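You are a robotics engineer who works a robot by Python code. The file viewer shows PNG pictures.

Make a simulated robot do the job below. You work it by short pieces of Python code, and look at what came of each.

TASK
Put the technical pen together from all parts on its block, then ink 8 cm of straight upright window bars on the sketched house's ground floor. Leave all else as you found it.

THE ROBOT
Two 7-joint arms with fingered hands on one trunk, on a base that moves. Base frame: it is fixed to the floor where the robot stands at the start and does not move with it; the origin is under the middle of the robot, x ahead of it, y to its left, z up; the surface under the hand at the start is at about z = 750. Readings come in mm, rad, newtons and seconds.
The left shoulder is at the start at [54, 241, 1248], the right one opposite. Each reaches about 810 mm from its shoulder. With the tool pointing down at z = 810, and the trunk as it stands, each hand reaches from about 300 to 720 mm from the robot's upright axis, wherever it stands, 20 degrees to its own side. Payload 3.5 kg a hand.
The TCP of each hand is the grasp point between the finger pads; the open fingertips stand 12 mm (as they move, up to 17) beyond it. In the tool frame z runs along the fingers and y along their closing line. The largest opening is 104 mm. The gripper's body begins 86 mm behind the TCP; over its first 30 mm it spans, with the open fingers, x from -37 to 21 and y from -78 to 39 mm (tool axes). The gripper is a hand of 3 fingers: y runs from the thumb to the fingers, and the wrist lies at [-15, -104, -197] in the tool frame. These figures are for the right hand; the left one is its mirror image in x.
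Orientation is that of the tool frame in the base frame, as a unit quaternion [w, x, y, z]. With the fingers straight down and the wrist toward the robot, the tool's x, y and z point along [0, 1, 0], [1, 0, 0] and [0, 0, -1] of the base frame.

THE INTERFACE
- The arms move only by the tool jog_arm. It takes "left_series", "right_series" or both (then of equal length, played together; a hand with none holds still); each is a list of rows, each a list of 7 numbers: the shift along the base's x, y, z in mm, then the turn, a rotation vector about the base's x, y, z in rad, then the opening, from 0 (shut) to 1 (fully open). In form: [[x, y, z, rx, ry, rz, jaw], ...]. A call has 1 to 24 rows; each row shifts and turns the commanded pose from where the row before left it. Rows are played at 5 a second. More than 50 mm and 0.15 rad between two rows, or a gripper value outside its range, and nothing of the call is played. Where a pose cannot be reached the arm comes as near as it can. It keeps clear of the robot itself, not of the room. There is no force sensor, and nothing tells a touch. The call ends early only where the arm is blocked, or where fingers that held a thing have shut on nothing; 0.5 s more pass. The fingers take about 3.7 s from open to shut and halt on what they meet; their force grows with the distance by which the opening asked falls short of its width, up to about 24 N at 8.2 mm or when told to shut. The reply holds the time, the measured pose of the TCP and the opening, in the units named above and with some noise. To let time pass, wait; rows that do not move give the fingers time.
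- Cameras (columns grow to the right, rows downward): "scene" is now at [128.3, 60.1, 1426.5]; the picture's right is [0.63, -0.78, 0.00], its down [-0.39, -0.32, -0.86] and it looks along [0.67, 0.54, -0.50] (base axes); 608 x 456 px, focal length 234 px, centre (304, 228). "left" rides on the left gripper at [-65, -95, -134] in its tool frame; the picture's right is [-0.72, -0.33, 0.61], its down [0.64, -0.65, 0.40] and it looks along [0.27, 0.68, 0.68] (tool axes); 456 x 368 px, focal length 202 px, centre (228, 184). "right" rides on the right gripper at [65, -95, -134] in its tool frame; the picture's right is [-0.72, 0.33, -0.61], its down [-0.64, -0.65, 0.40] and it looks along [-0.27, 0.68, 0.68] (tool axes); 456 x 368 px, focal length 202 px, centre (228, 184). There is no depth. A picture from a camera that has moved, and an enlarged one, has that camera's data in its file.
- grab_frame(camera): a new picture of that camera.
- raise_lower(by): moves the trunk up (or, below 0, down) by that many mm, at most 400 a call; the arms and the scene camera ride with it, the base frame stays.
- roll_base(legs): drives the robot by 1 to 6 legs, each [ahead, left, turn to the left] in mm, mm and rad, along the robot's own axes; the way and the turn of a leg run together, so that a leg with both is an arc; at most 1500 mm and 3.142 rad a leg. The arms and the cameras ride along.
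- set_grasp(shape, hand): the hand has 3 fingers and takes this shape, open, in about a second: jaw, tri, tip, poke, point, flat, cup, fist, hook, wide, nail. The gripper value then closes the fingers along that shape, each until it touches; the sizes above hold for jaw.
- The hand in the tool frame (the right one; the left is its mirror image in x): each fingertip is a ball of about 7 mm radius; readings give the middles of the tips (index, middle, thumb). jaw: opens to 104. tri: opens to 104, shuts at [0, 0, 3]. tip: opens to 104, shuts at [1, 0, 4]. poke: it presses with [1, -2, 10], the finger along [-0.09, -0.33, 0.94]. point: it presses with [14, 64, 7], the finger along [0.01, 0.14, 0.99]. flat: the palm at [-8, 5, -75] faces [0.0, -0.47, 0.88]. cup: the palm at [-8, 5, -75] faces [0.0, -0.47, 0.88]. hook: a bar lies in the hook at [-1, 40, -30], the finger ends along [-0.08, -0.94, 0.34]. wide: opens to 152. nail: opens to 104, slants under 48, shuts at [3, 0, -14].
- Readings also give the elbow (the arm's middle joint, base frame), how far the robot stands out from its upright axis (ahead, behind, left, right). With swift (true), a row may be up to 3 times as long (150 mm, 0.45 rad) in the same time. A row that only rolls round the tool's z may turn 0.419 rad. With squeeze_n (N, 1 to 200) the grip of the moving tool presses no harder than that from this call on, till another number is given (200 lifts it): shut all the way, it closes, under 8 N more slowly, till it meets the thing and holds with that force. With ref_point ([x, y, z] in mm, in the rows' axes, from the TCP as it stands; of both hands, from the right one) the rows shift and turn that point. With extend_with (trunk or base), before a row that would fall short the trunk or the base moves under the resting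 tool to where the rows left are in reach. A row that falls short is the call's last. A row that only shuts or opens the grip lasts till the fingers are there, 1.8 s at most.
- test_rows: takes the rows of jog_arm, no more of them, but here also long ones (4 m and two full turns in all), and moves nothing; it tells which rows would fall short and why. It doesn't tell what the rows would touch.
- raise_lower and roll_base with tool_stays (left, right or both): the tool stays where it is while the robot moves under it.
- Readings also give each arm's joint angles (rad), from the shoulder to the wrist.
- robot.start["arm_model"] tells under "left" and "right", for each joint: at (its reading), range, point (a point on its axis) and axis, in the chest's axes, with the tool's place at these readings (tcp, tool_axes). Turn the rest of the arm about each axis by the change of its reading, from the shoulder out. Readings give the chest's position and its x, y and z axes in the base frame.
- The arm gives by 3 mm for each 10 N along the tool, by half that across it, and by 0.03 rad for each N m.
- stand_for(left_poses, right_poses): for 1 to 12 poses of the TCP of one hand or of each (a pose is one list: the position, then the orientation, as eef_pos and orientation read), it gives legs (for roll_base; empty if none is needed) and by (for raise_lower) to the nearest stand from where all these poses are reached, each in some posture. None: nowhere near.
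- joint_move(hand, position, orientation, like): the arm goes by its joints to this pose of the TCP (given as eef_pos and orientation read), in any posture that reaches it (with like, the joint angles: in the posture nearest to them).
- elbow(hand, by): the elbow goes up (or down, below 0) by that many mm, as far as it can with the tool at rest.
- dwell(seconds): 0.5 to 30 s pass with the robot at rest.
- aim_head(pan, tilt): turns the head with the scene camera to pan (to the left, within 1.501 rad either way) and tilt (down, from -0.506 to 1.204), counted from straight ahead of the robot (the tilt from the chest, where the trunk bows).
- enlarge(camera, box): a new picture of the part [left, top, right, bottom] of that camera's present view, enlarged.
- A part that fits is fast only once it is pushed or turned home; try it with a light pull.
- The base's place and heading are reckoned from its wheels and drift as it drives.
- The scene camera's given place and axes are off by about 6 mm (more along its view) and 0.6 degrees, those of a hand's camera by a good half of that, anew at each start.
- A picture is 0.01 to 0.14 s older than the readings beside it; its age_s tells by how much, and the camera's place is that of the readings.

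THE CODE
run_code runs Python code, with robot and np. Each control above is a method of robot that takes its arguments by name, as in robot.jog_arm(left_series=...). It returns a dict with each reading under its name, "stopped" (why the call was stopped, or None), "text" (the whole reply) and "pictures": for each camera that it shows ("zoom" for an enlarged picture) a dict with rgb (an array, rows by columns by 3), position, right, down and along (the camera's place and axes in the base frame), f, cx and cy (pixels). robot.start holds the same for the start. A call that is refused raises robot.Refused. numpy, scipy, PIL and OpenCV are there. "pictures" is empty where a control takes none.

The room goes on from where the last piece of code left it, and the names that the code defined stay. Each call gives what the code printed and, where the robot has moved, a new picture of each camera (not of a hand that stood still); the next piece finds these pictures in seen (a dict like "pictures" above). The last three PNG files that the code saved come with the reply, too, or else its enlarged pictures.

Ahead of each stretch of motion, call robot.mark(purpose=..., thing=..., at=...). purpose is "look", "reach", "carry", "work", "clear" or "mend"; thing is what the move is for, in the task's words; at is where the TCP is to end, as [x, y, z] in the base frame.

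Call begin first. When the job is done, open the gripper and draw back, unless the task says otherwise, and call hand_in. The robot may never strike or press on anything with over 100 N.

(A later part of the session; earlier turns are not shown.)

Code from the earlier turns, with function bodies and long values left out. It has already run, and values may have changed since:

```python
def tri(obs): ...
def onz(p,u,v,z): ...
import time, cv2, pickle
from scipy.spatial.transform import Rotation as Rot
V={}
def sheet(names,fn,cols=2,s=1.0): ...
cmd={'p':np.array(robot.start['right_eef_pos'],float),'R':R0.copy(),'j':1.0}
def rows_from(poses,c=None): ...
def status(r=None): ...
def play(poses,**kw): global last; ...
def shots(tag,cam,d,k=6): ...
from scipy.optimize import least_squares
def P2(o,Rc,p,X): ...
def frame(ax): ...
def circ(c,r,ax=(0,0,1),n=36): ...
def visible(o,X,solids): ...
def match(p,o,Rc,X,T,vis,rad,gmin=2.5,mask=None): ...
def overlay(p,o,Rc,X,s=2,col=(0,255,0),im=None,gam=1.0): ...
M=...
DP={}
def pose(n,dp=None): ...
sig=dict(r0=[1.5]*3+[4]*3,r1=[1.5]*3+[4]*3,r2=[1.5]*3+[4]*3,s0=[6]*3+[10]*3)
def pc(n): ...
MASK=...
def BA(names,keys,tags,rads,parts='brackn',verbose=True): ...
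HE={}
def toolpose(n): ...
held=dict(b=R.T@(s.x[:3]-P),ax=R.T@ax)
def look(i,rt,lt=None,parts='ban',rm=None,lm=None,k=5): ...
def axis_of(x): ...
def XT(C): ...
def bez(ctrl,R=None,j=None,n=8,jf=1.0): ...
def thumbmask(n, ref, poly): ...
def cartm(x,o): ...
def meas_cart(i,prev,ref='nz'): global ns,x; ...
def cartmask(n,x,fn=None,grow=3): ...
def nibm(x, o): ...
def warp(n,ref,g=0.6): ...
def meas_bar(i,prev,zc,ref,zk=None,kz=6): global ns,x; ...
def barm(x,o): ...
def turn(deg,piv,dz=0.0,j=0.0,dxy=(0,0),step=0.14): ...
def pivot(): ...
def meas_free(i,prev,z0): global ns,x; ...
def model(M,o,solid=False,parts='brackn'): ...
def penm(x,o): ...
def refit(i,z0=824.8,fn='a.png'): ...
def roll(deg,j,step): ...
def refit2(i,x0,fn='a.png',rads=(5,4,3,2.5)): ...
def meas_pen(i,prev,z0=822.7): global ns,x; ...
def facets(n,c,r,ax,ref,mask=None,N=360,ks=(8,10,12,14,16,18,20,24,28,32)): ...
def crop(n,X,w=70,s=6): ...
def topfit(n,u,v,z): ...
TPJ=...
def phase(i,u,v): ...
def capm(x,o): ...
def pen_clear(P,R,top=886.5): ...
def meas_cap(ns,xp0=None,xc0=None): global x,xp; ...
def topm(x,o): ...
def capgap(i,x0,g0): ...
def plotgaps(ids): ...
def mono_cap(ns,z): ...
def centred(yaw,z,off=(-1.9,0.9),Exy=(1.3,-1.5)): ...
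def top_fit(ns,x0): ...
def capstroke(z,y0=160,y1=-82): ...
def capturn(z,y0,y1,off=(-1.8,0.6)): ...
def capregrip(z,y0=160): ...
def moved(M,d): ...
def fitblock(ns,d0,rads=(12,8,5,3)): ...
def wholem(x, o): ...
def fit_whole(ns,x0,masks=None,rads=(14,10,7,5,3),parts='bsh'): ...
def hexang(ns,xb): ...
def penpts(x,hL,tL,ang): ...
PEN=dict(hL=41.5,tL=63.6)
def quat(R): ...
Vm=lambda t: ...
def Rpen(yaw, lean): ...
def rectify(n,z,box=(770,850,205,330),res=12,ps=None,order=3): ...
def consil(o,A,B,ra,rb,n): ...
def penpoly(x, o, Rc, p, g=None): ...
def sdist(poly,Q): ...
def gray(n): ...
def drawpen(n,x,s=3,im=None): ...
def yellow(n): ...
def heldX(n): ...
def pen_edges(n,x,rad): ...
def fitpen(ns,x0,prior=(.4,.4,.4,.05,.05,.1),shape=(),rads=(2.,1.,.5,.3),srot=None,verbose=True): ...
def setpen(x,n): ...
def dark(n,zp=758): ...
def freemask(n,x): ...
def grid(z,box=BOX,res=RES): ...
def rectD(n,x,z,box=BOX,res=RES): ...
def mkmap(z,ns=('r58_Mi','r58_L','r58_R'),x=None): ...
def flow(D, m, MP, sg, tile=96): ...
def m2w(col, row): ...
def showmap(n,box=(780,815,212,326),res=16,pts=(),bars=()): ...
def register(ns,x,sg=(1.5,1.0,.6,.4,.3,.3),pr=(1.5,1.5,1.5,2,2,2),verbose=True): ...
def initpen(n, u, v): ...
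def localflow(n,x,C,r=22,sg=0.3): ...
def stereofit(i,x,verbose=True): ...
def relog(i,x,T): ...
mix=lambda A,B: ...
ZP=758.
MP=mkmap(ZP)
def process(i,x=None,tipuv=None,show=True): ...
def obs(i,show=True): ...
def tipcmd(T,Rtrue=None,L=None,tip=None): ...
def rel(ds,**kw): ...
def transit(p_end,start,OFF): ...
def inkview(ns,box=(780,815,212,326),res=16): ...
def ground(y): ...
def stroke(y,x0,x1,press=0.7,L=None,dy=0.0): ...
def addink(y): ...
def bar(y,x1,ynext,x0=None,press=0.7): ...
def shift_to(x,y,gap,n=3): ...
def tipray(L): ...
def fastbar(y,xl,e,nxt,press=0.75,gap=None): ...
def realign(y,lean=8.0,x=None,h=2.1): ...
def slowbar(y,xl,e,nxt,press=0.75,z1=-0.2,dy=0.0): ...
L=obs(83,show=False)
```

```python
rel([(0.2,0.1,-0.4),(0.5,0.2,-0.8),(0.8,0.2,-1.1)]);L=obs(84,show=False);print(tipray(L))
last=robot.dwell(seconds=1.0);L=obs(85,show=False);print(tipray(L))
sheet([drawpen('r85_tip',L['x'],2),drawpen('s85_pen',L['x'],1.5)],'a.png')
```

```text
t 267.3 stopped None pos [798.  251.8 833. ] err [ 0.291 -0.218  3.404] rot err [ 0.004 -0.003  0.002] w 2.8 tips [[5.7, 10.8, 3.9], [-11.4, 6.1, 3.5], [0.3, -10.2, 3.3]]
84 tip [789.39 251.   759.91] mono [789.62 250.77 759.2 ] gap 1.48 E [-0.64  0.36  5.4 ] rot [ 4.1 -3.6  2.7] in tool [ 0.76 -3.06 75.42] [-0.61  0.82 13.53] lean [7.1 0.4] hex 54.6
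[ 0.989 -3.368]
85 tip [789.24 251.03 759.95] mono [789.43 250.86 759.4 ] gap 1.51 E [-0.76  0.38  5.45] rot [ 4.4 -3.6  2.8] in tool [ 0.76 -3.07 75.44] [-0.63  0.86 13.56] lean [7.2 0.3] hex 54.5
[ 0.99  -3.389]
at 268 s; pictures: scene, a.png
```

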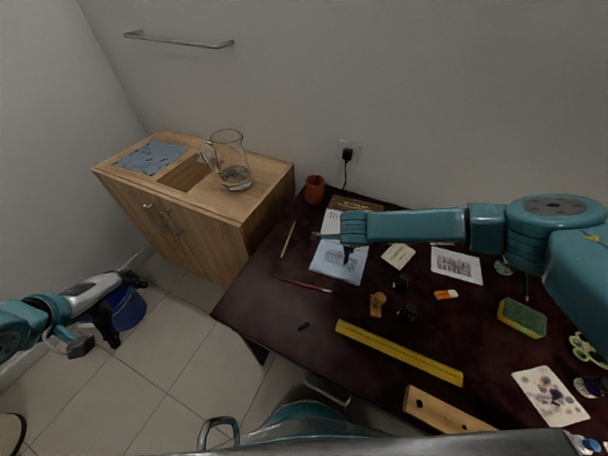

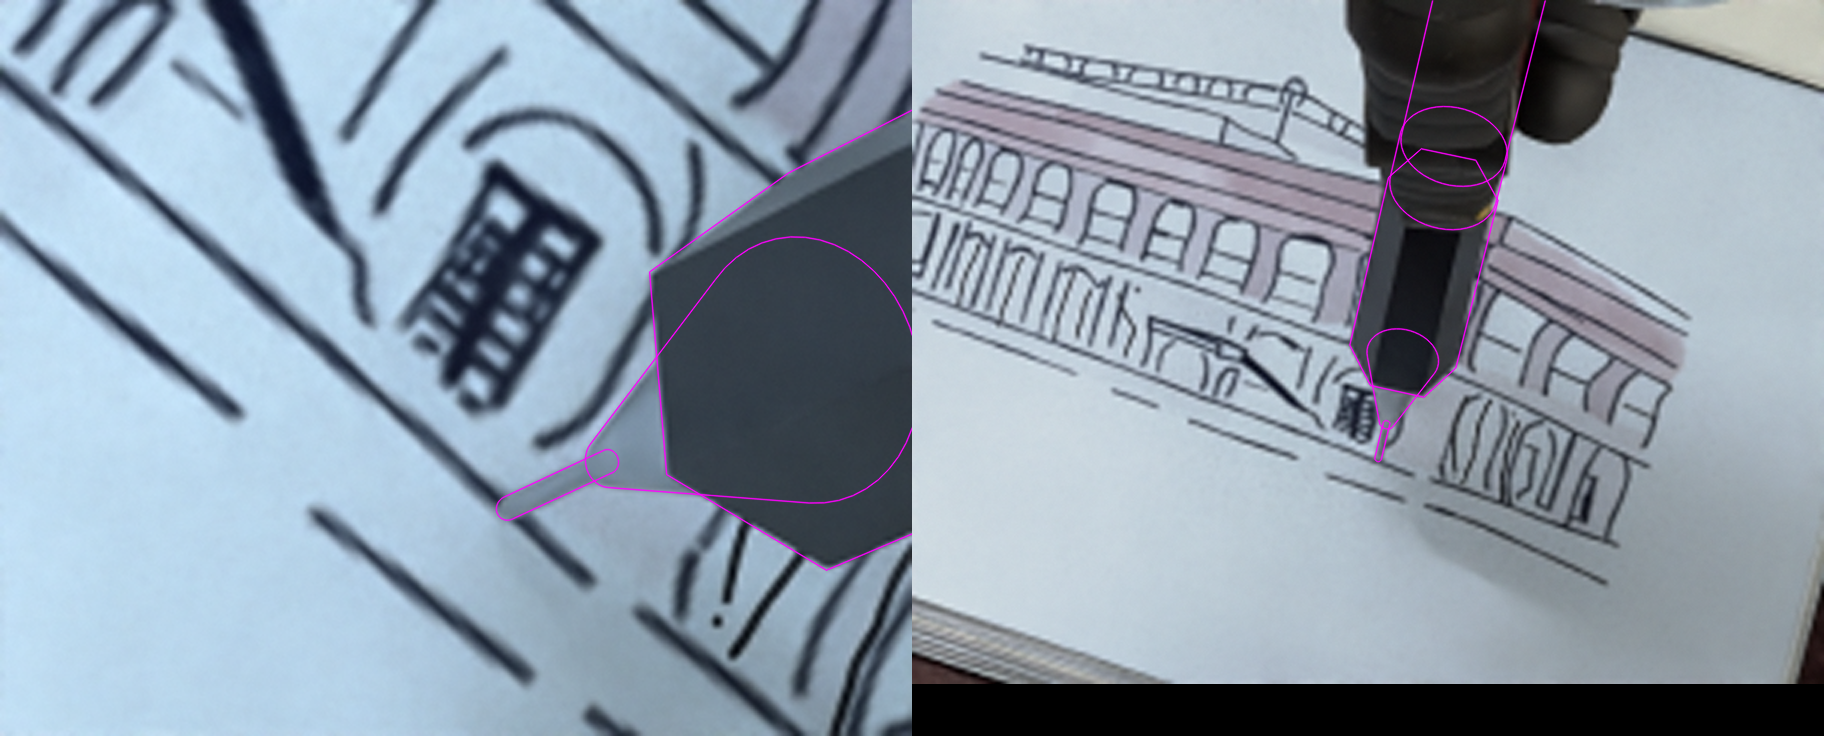

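```python
slowbar(251.45,791.4,804.1,None,press=0.72,z1=-0.2,dy=0.1)
L=obs(86,show=False);print(tipray(L));sheet(inkview(['r86_pen','s86_pen'],(782,812,225,265),24),'b.png')
```

```text
t 272.2 stopped None pos [804.5 246.5 848. ] err [-1.065  0.963  4.387] rot err [ 0.007 -0.003  0.002] w 3.3 tips [[5.7, 10.8, 3.9], [-10.2, 7.2, 3.8], [0.3, -10.2, 3.3]]
86 tip [796.1  246.08 774.62] mono [796.59 245.61 773.14] gap 16.19 E [-1.29  0.88  5.6 ] rot [ 5.7 -4.6  2.6] in tool [ 1.67 -3.66 74.93] [-0.04  0.61 13.07] lean [ 7.4 -0.1] hex 56.1
[ 1.744 -3.753]
at 272 s; pictures: scene, right, b.png
```

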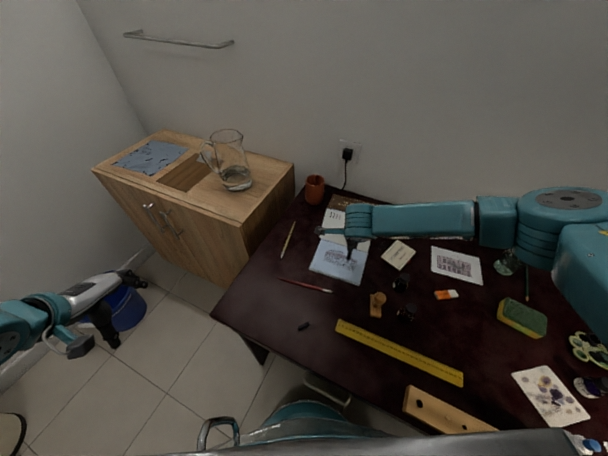

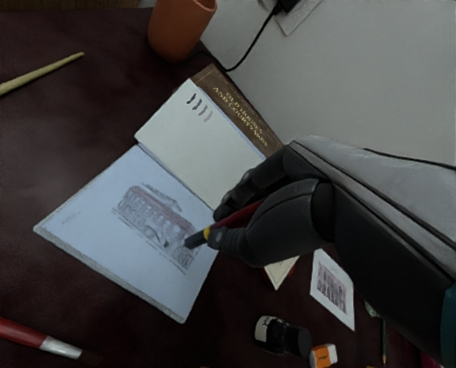

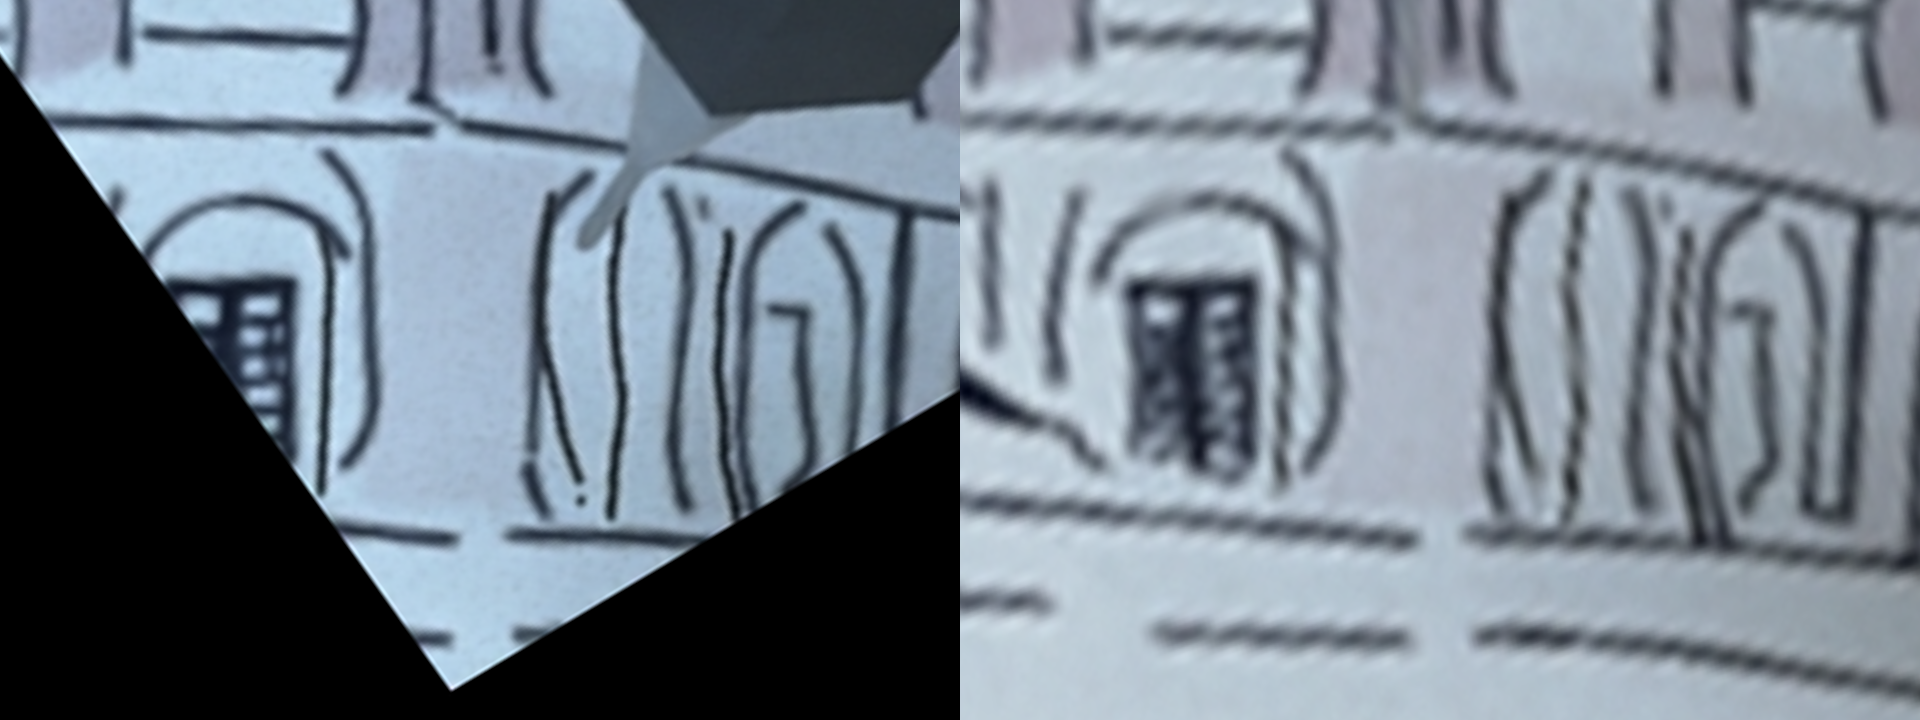

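```python
oo=shots('r86','right',dict(l=[799,303,ZP],m=[799,275,ZP],r=[796,240,ZP]),k=7)
box=(782,814,214,326);Dm=MP['D'];ims=[];S=0;Wt=0
for n in oo:
    im=rectify(n,ZP,box,16).astype(np.float32);m=cv2.erode((im.sum(2)>0).astype(np.uint8),np.ones((9,9),np.uint8));w=cv2.distanceTransform(m,cv2.DIST_L2,3).clip(0,300)**2
    S=S+im*w[...,None]*200/np.median(im.mean(2)[m>0]);Wt=Wt+w
full_=np.clip(S/np.maximum(Wt,1e-6)[...,None],0,255).astype(np.uint8)
sheet([rectify('r58_Mi',ZP,box,16),full_],'a.png',cols=1)
```

```text
at 272 s; pictures: a.png
```

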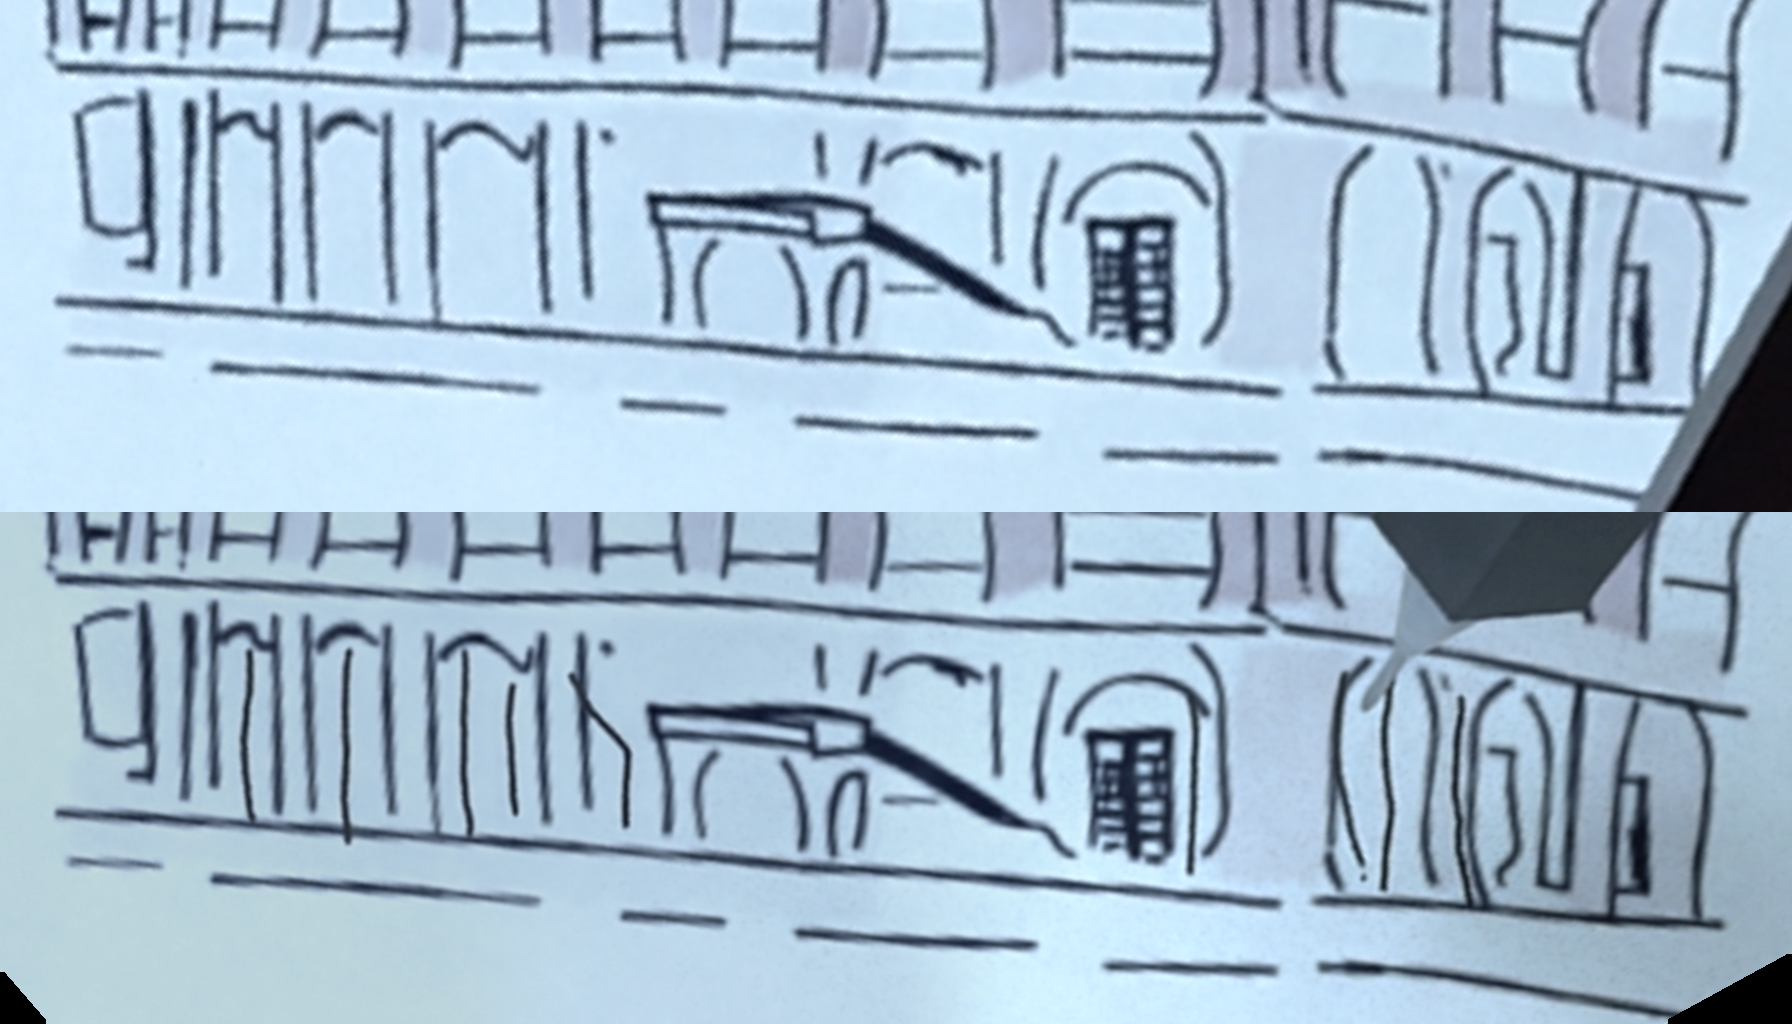

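```python
def Rsock():
    # tool orientation with the pen upright and its hexagon square to the socket, near the first grip's yaw
    R=Rpen(-40,0);h=R@held['hx'];u,w,_=frame(np.array([0,0,1.]));d=(M['ha']-np.arctan2(h@w,h@u)+np.pi/6)%(np.pi/3)-np.pi/6
    sg=np.cross(u,w)[2];return Rot.from_rotvec([0,0,sg*d]).as_matrix()@R,np.degrees(sg*d)
Rs,d_=Rsock();print(d_,Rs,frame(np.array([0,0,1.])))
bx,by,bh=last['robot x, y, heading'];Qb=Rot.from_rotvec([0,0,bh]).as_matrix()
Pr=np.array([479,-110,850.])-Rs@held['tip']-[1,0,3.7];Pt=np.array([bx,by,0])+Qb@Pr;print(Pt)
ps=bez([cmd['p']+[-10,0,45],Pt],R=Qb@Rs,j=0.0,n=8);print(robot.test_rows(right_series=rows_from(ps))['text'])
robot.mark(purpose="carry",thing="technical pen",at=[480,-110,836])
play(ps)
fo=shots('s87','scene',dict(z=[805,270,ZP]),k=12)
al=np.linalg.solve(Vm(-bh),Qb[:2,:2].T@np.array([-bx,-by]));PRE=dict(p=cmd['p'].copy(),R=cmd['R'].copy(),e=np.array(last['right_eef_pos'])-cmd['p'],h=np.arctan2(last['chest axes'][0][1],last['chest axes'][0][0]));print(al)
last=robot.roll_base(legs=[[float(al[0]),float(al[1]),float(-bh)]]);print(last['text'])
```

```text
-0.14426557513565555 [[ 0.646  0.763  0.035]
 [ 0.763 -0.643 -0.066]
 [-0.028  0.069 -0.997]] (array([1., 0., 0.]), array([0., 1., 0.]), array([0., 0., 1.]))
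[729.835 263.917 921.318]
every row is in reach
right fingertips at the last pose, as now bent (base frame): [[740.0, 266.0, 922.0], [733.0, 252.0, 923.0], [720.0, 267.0, 922.0]]
t 274.3 stopped None pos [728.9 265.5 926.4] err [-0.935  1.583  5.082] rot err [ 0.001 -0.001  0.001] w 5.0 tips [[4.8, 10.5, 4.2], [-11.0, 7.1, 4.2], [0.3, -10.2, 3.3]]
[-279.84  -131.921]
time: 276.7
left_eef_pos: [336.4, 346.0, 943.4]
left_orientation: [0.0, 0.706, 0.708, 0.0]
left_grip_width: 103.6
left_shape: jaw
left_fingertips: [[-6.0, 58.2, 3.1], [11.1, 59.6, 4.4], [-1.0, -59.8, 2.0]]
left_joint angles: [-0.363, 0.791, 0.321, 2.505, 0.639, -1.381, 0.463]
left_elbow: [-10.5, 466.4, 1052.3]
right_eef_pos: [479.2, -106.9, 927.8]
right_orientation: [0.038, 0.906, 0.422, 0.003]
right_grip_width: 5.0
right_shape: jaw
right_fingertips: [[4.8, 10.5, 4.2], [-11.0, 7.1, 4.2], [0.3, -10.2, 3.3]]
right_joint angles: [1.464, 0.333, -1.782, 1.81, 0.764, -1.819, 2.211]
right_elbow: [345.1, -306.2, 1181.2]
trunk travel left (down, up): [-344.0, 410.0]
robot x, y, heading: [4.6, 7.4, 0.003]
stands out: [517.0, 240.0, 538.0, 371.0]
chest position: [35.2, 4.4, 1250.7]
chest axes: [[0.9955, 0.0025, -0.0943], [-0.0025, 1.0, 0.0002], [0.0943, 0.0001, 0.9955]]
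head pan, tilt: [-0.051, 0.852]
at 277 s; pictures: scene, right, left, 1139_zoom.png
```

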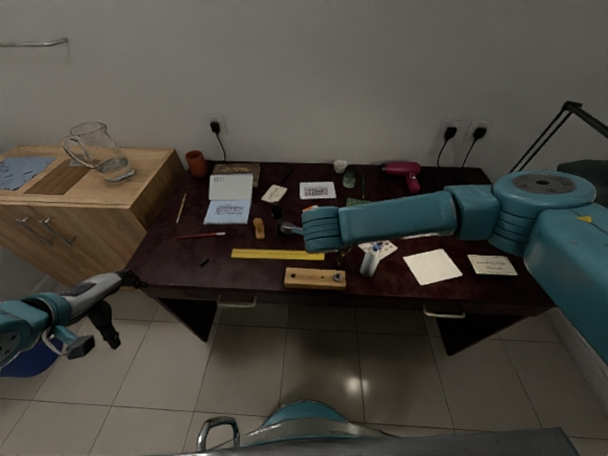

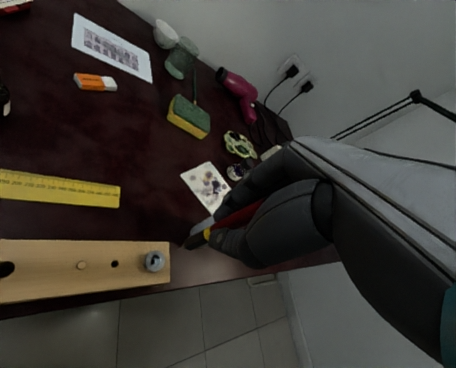

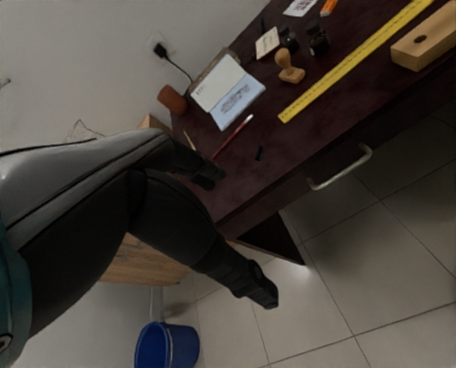

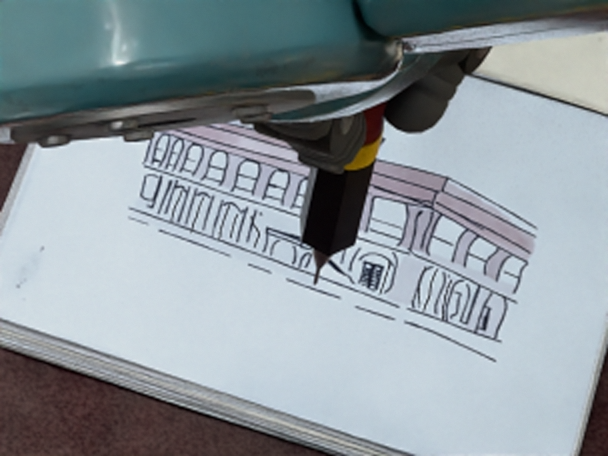

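```python
Qb=Rot.from_rotvec([0,0,np.arctan2(last['chest axes'][0][1],last['chest axes'][0][0])-PRE['h']]).as_matrix()
cmd['R']=Qb@PRE['R'];HE['e']=np.array([0,1.5,5.]);cmd['p']=np.array(last['right_eef_pos'])-HE['e'];status()
o=look(88,dict(end=[482,-111,795],bar=[492,-10,790],mid=[487,-60,790]))
so=shots('s88','scene',dict(blk=[488,-50,790]),k=6)+shots('s88','scene',dict(pen=[480,-110,835]),k=14);DP['s88']=DP['s57'].copy();sig['s88']=[8,8,8,10,10,10]
def showblk(ns,s=1.5):
    ims=[]
    for n in ns:
        oo,RR=pose(n);X,T,S2=model(M,oo,True,'bsh');ims.append(overlay(V[n],oo,RR,X[visible(oo,X,S2)],s=s,gam=0.6))
    return ims
sheet(showblk([o[0],o[1]]+so),'a.png')
```

```text
t 276.7 stopped None pos [ 479.2 -106.9  927.8] err [0.  1.5 5. ] rot err [-0.001 -0.003  0.002] w 5.0 tips [[4.8, 10.5, 4.2], [-11.0, 7.1, 4.2], [0.3, -10.2, 3.3]]
at 277 s; pictures: a.png
```

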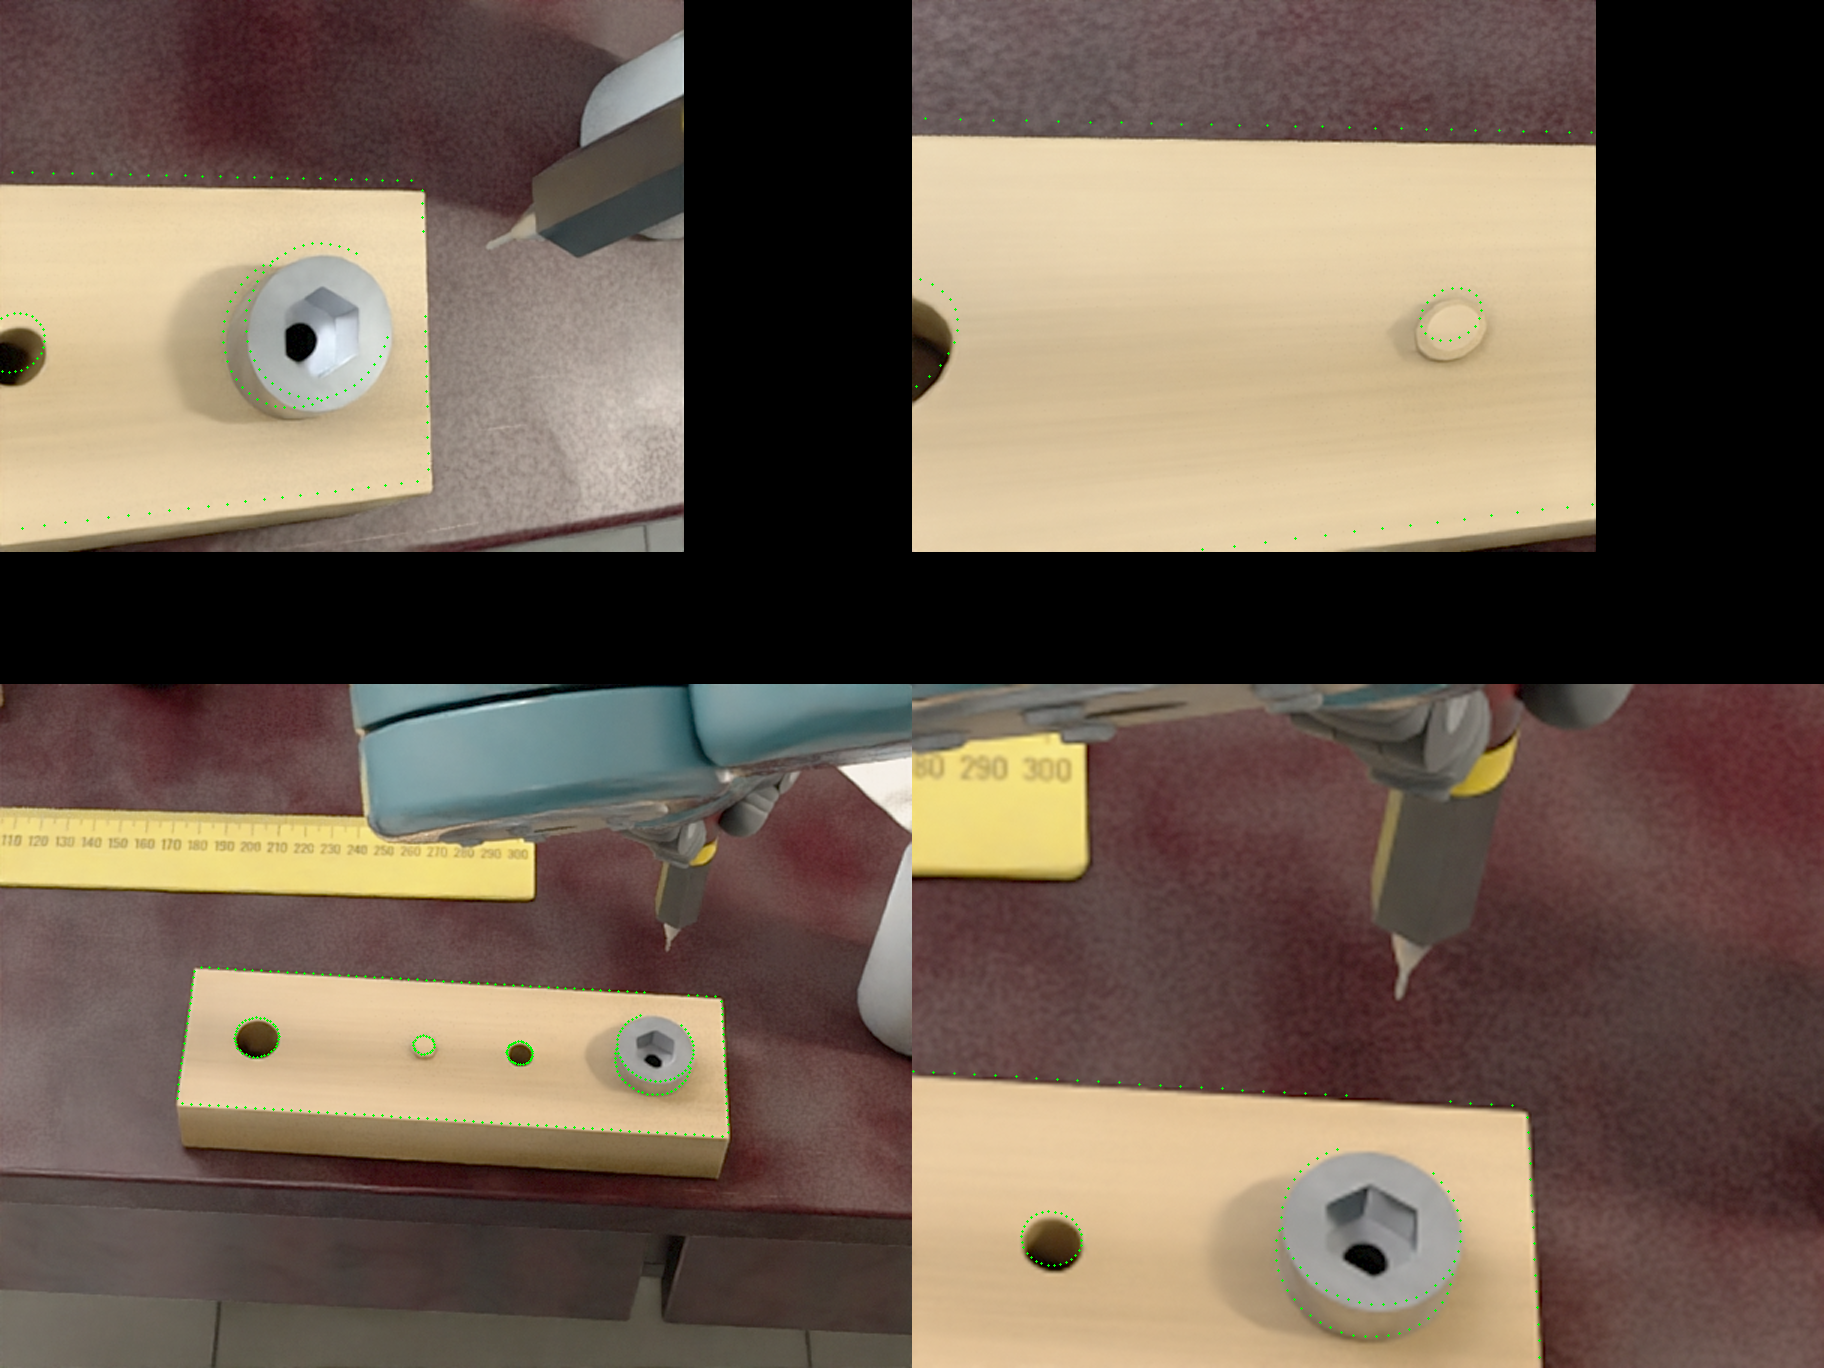

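```python
BA(o+so,[],['r88','s88'],[14,9,6,4,2.5],parts='bsh',verbose=False)
P,R=toolpose(o[0]);print(P,P-cmd['p'])
Tt,e_=tri([(pc('r88_end'),490/1.5,246/1.5),(pc('s88_pen'),(1399-912)/1.5,(995-684)/1.5)]);print(Tt,e_,R.T@(Tt-P))
def nibcurves(x,o,zmin=0):
    a=axis_of(x);u,w,_=frame(a);b=x[:3];H=[M['hR']*(u*np.cos(x[5]+i*np.pi/3)+w*np.sin(x[5]+i*np.pi/3)) for i in range(6)];hb=b-PEN['hL']*a;C=[];vis=[]
    fv=[(H[i]+H[(i+1)%6])@(o-hb-H[i])/np.linalg.norm(o-hb)/12>0.03 for i in range(6)]
    def ln(p,q,n): t=np.linspace(.1,.9,n)[:,None];return p+(q-p)*t,np.tile((q-p)/np.linalg.norm(q-p),(n,1))
    for i in range(6):
        C.append(ln(b-14*a+H[i],hb+H[i],14));vis+=[fv[i] or fv[i-1]]*14
        C.append(ln(hb+H[i],hb+H[(i+1)%6],7));vis+=[fv[i]]*7
    for c in consil(o,hb,b-PEN['cL']*a,PEN['cr'],PEN['ct'],12)+consil(o,b-PEN['cL']*a-1.5*a,b-PEN['tL']*a,PEN['nr'],PEN['nr'],5):
        C.append(c);X=c[0];t=((hb-X)@a)/((o-X)@a);vis+=list(np.linalg.norm(X+(o-X)*t[:,None]-hb,axis=1)>7.2)
    for cc,r in((b,6.55),(b-8*a,6.73)):
        c=circ(cc,r,a,60);C.append(c);vis+=list(((c[0]-cc)*(o-c[0])).sum(1)>0)
    for c in consil(o,b,b+35*a,6.55,6.55,14): C.append(c);vis+=[True]*14
    X,T=XT(C);return X,T,np.array(vis)&(X[:,2]>zmin)
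def fitnib(ns,x0,prior=(1,1,1,.05,.05,.1),rads=(10,7,5,3),zmin=0,show=True):
    x=np.array(x0,float);x0=x.copy();prior=np.array(prior)
    for rad in rads:
        Mt={}
        for n in ns:
            oo,Rc=pose(n);X,T,v=nibcurves(x,oo,zmin)
            if n[0]=='s': v&=(x[:3]-X)@axis_of(x)>22
            Mt[n]=match(V[n],oo,Rc,X,T,v,rad,mask=[thumbmask(n,'r40z_k',TPJ)] if n[0]=='r' else None,gmin=1)
        def f(y):
            res=[(y-x0)/prior]
            for n in ns:
                oo,Rc=pose(n);idx,mm,nn=Mt[n];res.append(((P2(oo,Rc,V[n],nibcurves(y,oo)[0][idx])-mm)*nn).sum(1))
            return np.concatenate(res)
        s=least_squares(f,x,loss='soft_l1',f_scale=0.6,x_scale=prior);x=s.x
    a=axis_of(x);setpen(x,ns[0]);hb=x[:3]-PEN['hL']*a
    print('hex foot',(hb-[M['sx'],M['sy'],M['sz']]).round(2),'tip',(x[:3]-PEN['tL']*a-[M['sx'],M['sy'],M['sz']]).round(2),'lean',np.degrees(x[3:5]).round(1),'hex err %.1f'%np.degrees((x[5]-M['ha']+np.pi/6)%(np.pi/3)-np.pi/6),'in tool',held['tip'].round(2),held['b'].round(2),'n',len(s.fun),'med',np.median(np.abs(s.fun)).round(2))
    if show:
        ims=[]
        for n in ns:
            oo,Rc=pose(n);X,T,v=nibcurves(x,oo,zmin);im=overlay(V[n],oo,Rc,X[v],s=2 if n[0]=='r' else 1.5,col=(255,0,255),gam=0.6);X,T,S2=model(M,oo,True,'bsh');ims.append(overlay(V[n],oo,Rc,X[visible(oo,X,S2)],s=2 if n[0]=='r' else 1.5,im=im))
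        sheet(ims,'a.png')
    return x
rp=shots('r88','right',dict(pen=Tt+[0,0,45]),k=5)
x=initpen('r88_end',490/1.5,246/1.5);x=fitnib(['r88_pen','r88_end','s88_pen'],x)
cs=[onz(pc('s88_pen'),(u-912)/1.5,(v-684)/1.5,M['sz']) for u,v in [(1369,1186),(1416,1211),(1324,1208)]]+[onz(pc('r88_end'),u/1.5,v/1.5,M['sz']) for u,v in [(323,287),(358,307)]]
print([(np.hypot(*(c[:2]-[M['sx'],M['sy']])).round(2),np.degrees(np.arctan2(c[1]-M['sy'],c[0]-M['sx'])).round(1)) for c in cs])
```

```text
[ 481.268 -107.704  926.542] [2.068 0.696 3.742]
[ 481.059 -108.136  850.506] [0.03, 0.03] [ 1.391 -5.328 75.838]
hex foot [ 0.46  2.57 82.53] tip [ 0.17  3.14 61.51] lean [ 0.8 -1.6] hex err 0.7 in tool [ 1.5  -5.45 75.37] [-0.74  0.72 13.69] n 305 med 0.29
[(np.float64(7.03), np.float64(-4.1)), (np.float64(7.09), np.float64(-66.8)), (np.float64(7.33), np.float64(58.6)), (np.float64(7.11), np.float64(-7.4)), (np.float64(7.28), np.float64(-66.3))]
at 277 s; pictures: a.png
```

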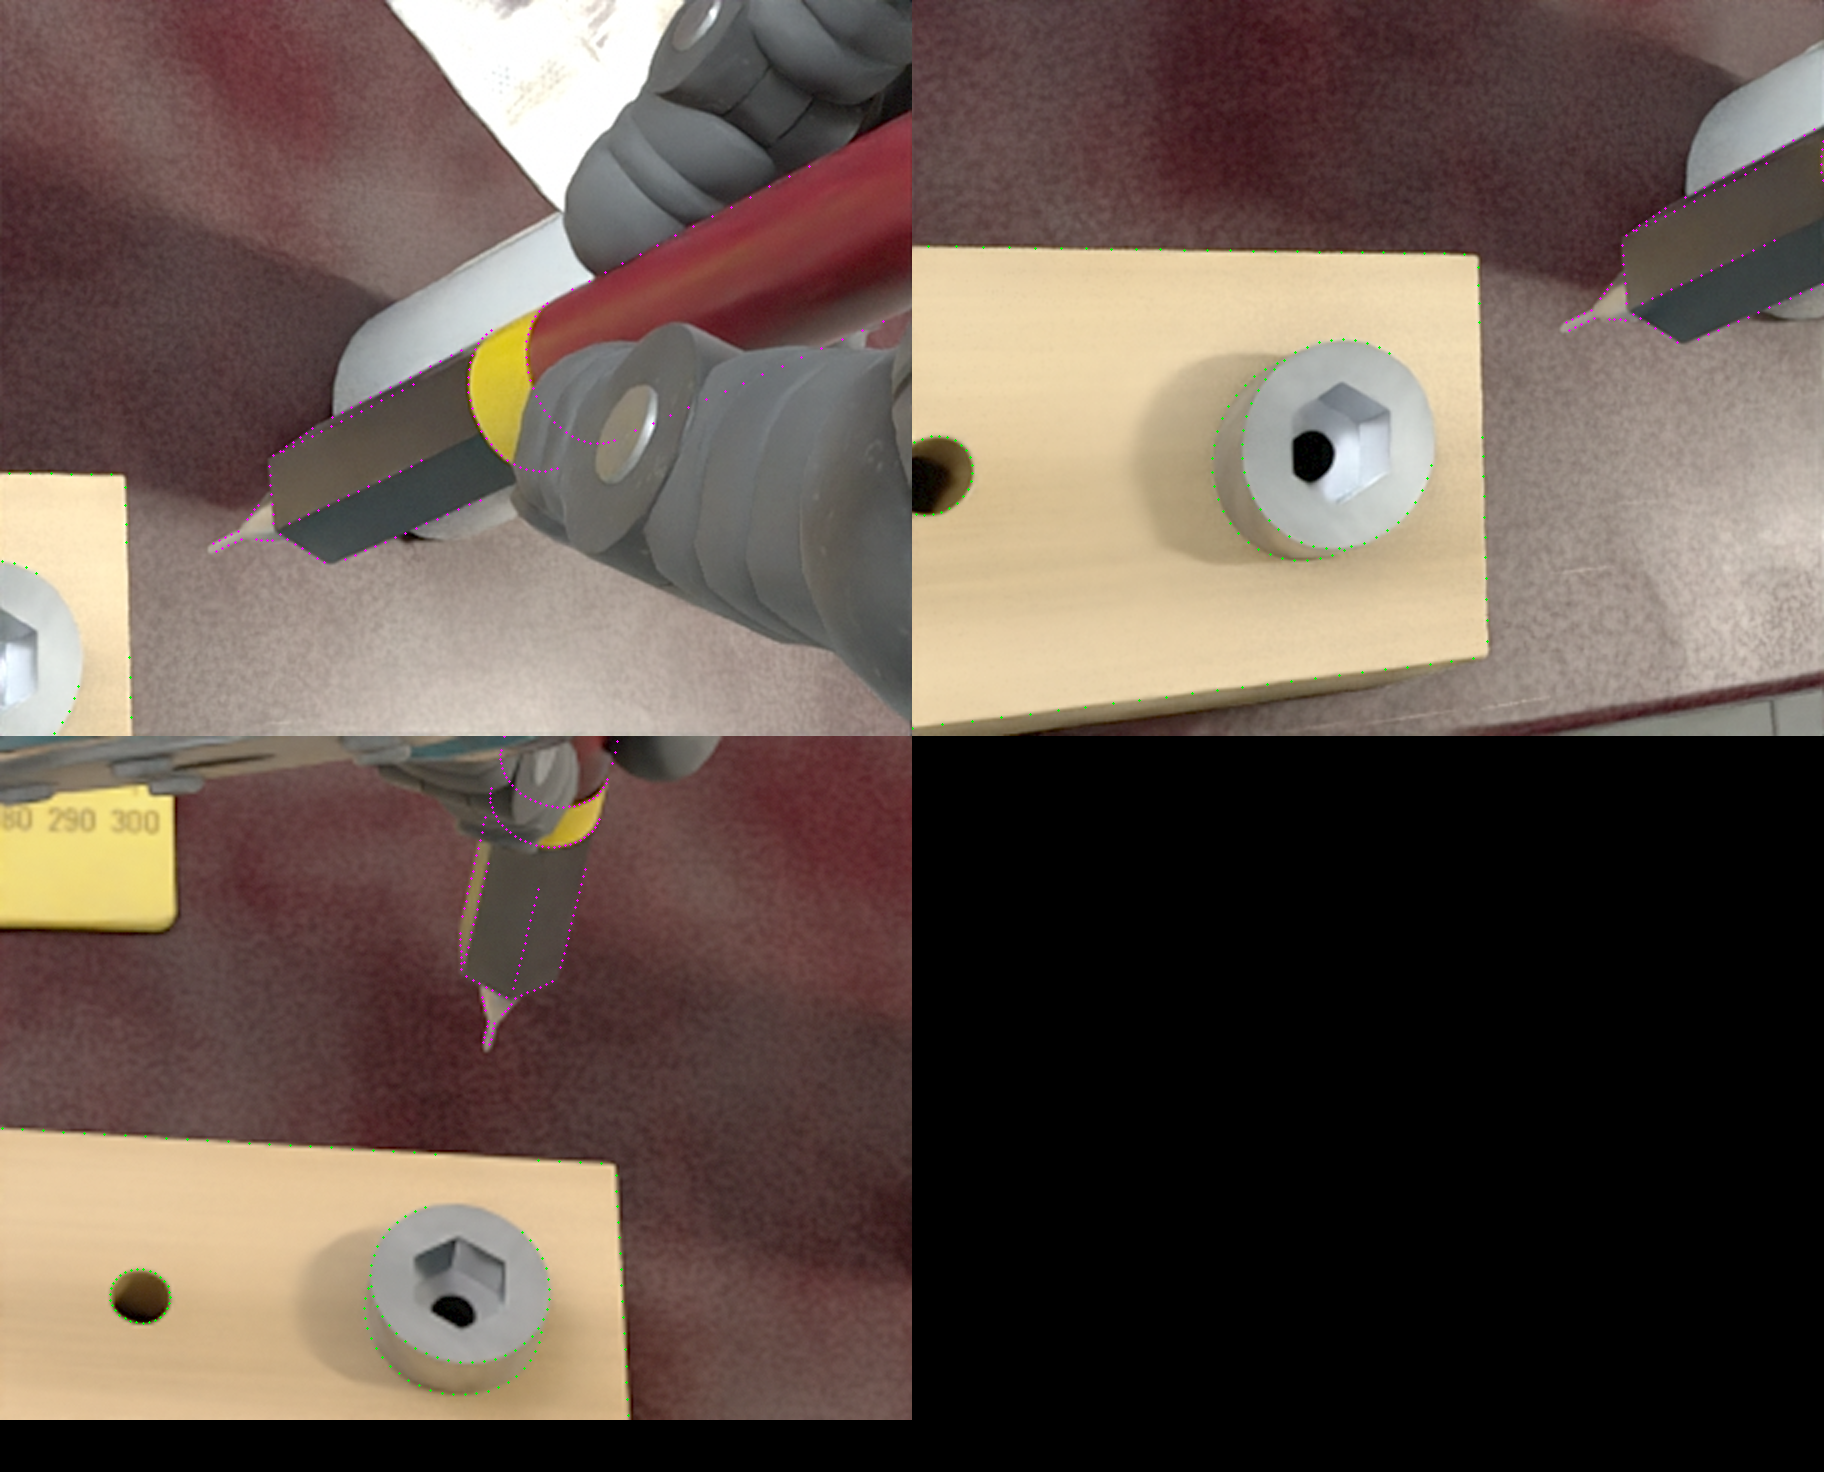

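```python
SK=np.array([M['sx'],M['sy'],M['sz']]);CUR=[None]
def sockcmd(n,h,square=True,dxy=(0,0)):
    P,R=toolpose(n);Rs=Rsock()[0] if square else R;hb=held['b']-PEN['hL']*held['ax']
    return SK+[dxy[0],dxy[1],h]-Rs@hb-(P-cmd['p']),(R@cmd['R'].T).T@Rs
def obs2(i,scene=True,zmin=790.5):
    HE['e']=np.array(last['right_eef_pos'])-cmd['p'];zb=last['right_eef_pos'][2]-35
    o=look(i,dict(pen=[481,-111,zb],end=[482,-111,790],bar=[492,-5,790],mid=[487,-60,790]))
    for n in o: MASK[n]=[thumbmask(n,'r40z_k',TPJ)]
    so=[]
    if scene:
        so=shots('s%d'%i,'scene',dict(blk=[488,-50,790]),k=6)+shots('s%d'%i,'scene',dict(pen=[480,-110,800]),k=14);DP['s%d'%i]=DP['s88'].copy();sig['s%d'%i]=[8,8,8,10,10,10]
    DP['r%d'%i]+=np.r_[2,-0.8,-1,0,0,0];BA(o+so,[],['r%d'%i]+(['s%d'%i] if scene else []),[14,9,6,4,2.5],parts='bsh',verbose=False)
    P,R=toolpose(o[0]);print('E',(P-cmd['p']).round(2));CUR[0]=o[0]
    return fitnib(o[:2]+so[1:],heldX(o[0]),prior=(1,1,1 if scene else .15,.05,.05,.1),rads=(14,10,7,5,3),zmin=zmin)
Pn,Rn_=sockcmd('r88_pen',17)
play(bez([Pn+[0,0,35],Pn+[0,0,15],Pn],R=Rn_,j=0.0,n=8));x=obs2(89)
```

```text
t 278.7 stopped None pos [ 478.7 -107.2  861.1] err [0.691 2.281 3.88 ] rot err [-0.003 -0.001 -0.   ] w 5.1 tips [[4.8, 10.5, 4.2], [-11.0, 7.1, 4.2], [0.3, -10.2, 3.3]]
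E [1.57 0.65 3.45]
hex foot [-0.5  -0.41 16.88] tip [-0.48 -0.55 -4.15] lean [-0.1  0.4] hex err -0.5 in tool [ 1.52 -5.43 75.21] [-0.76  0.71 13.54] n 315 med 0.37
at 279 s; pictures: scene, right, a.png
```

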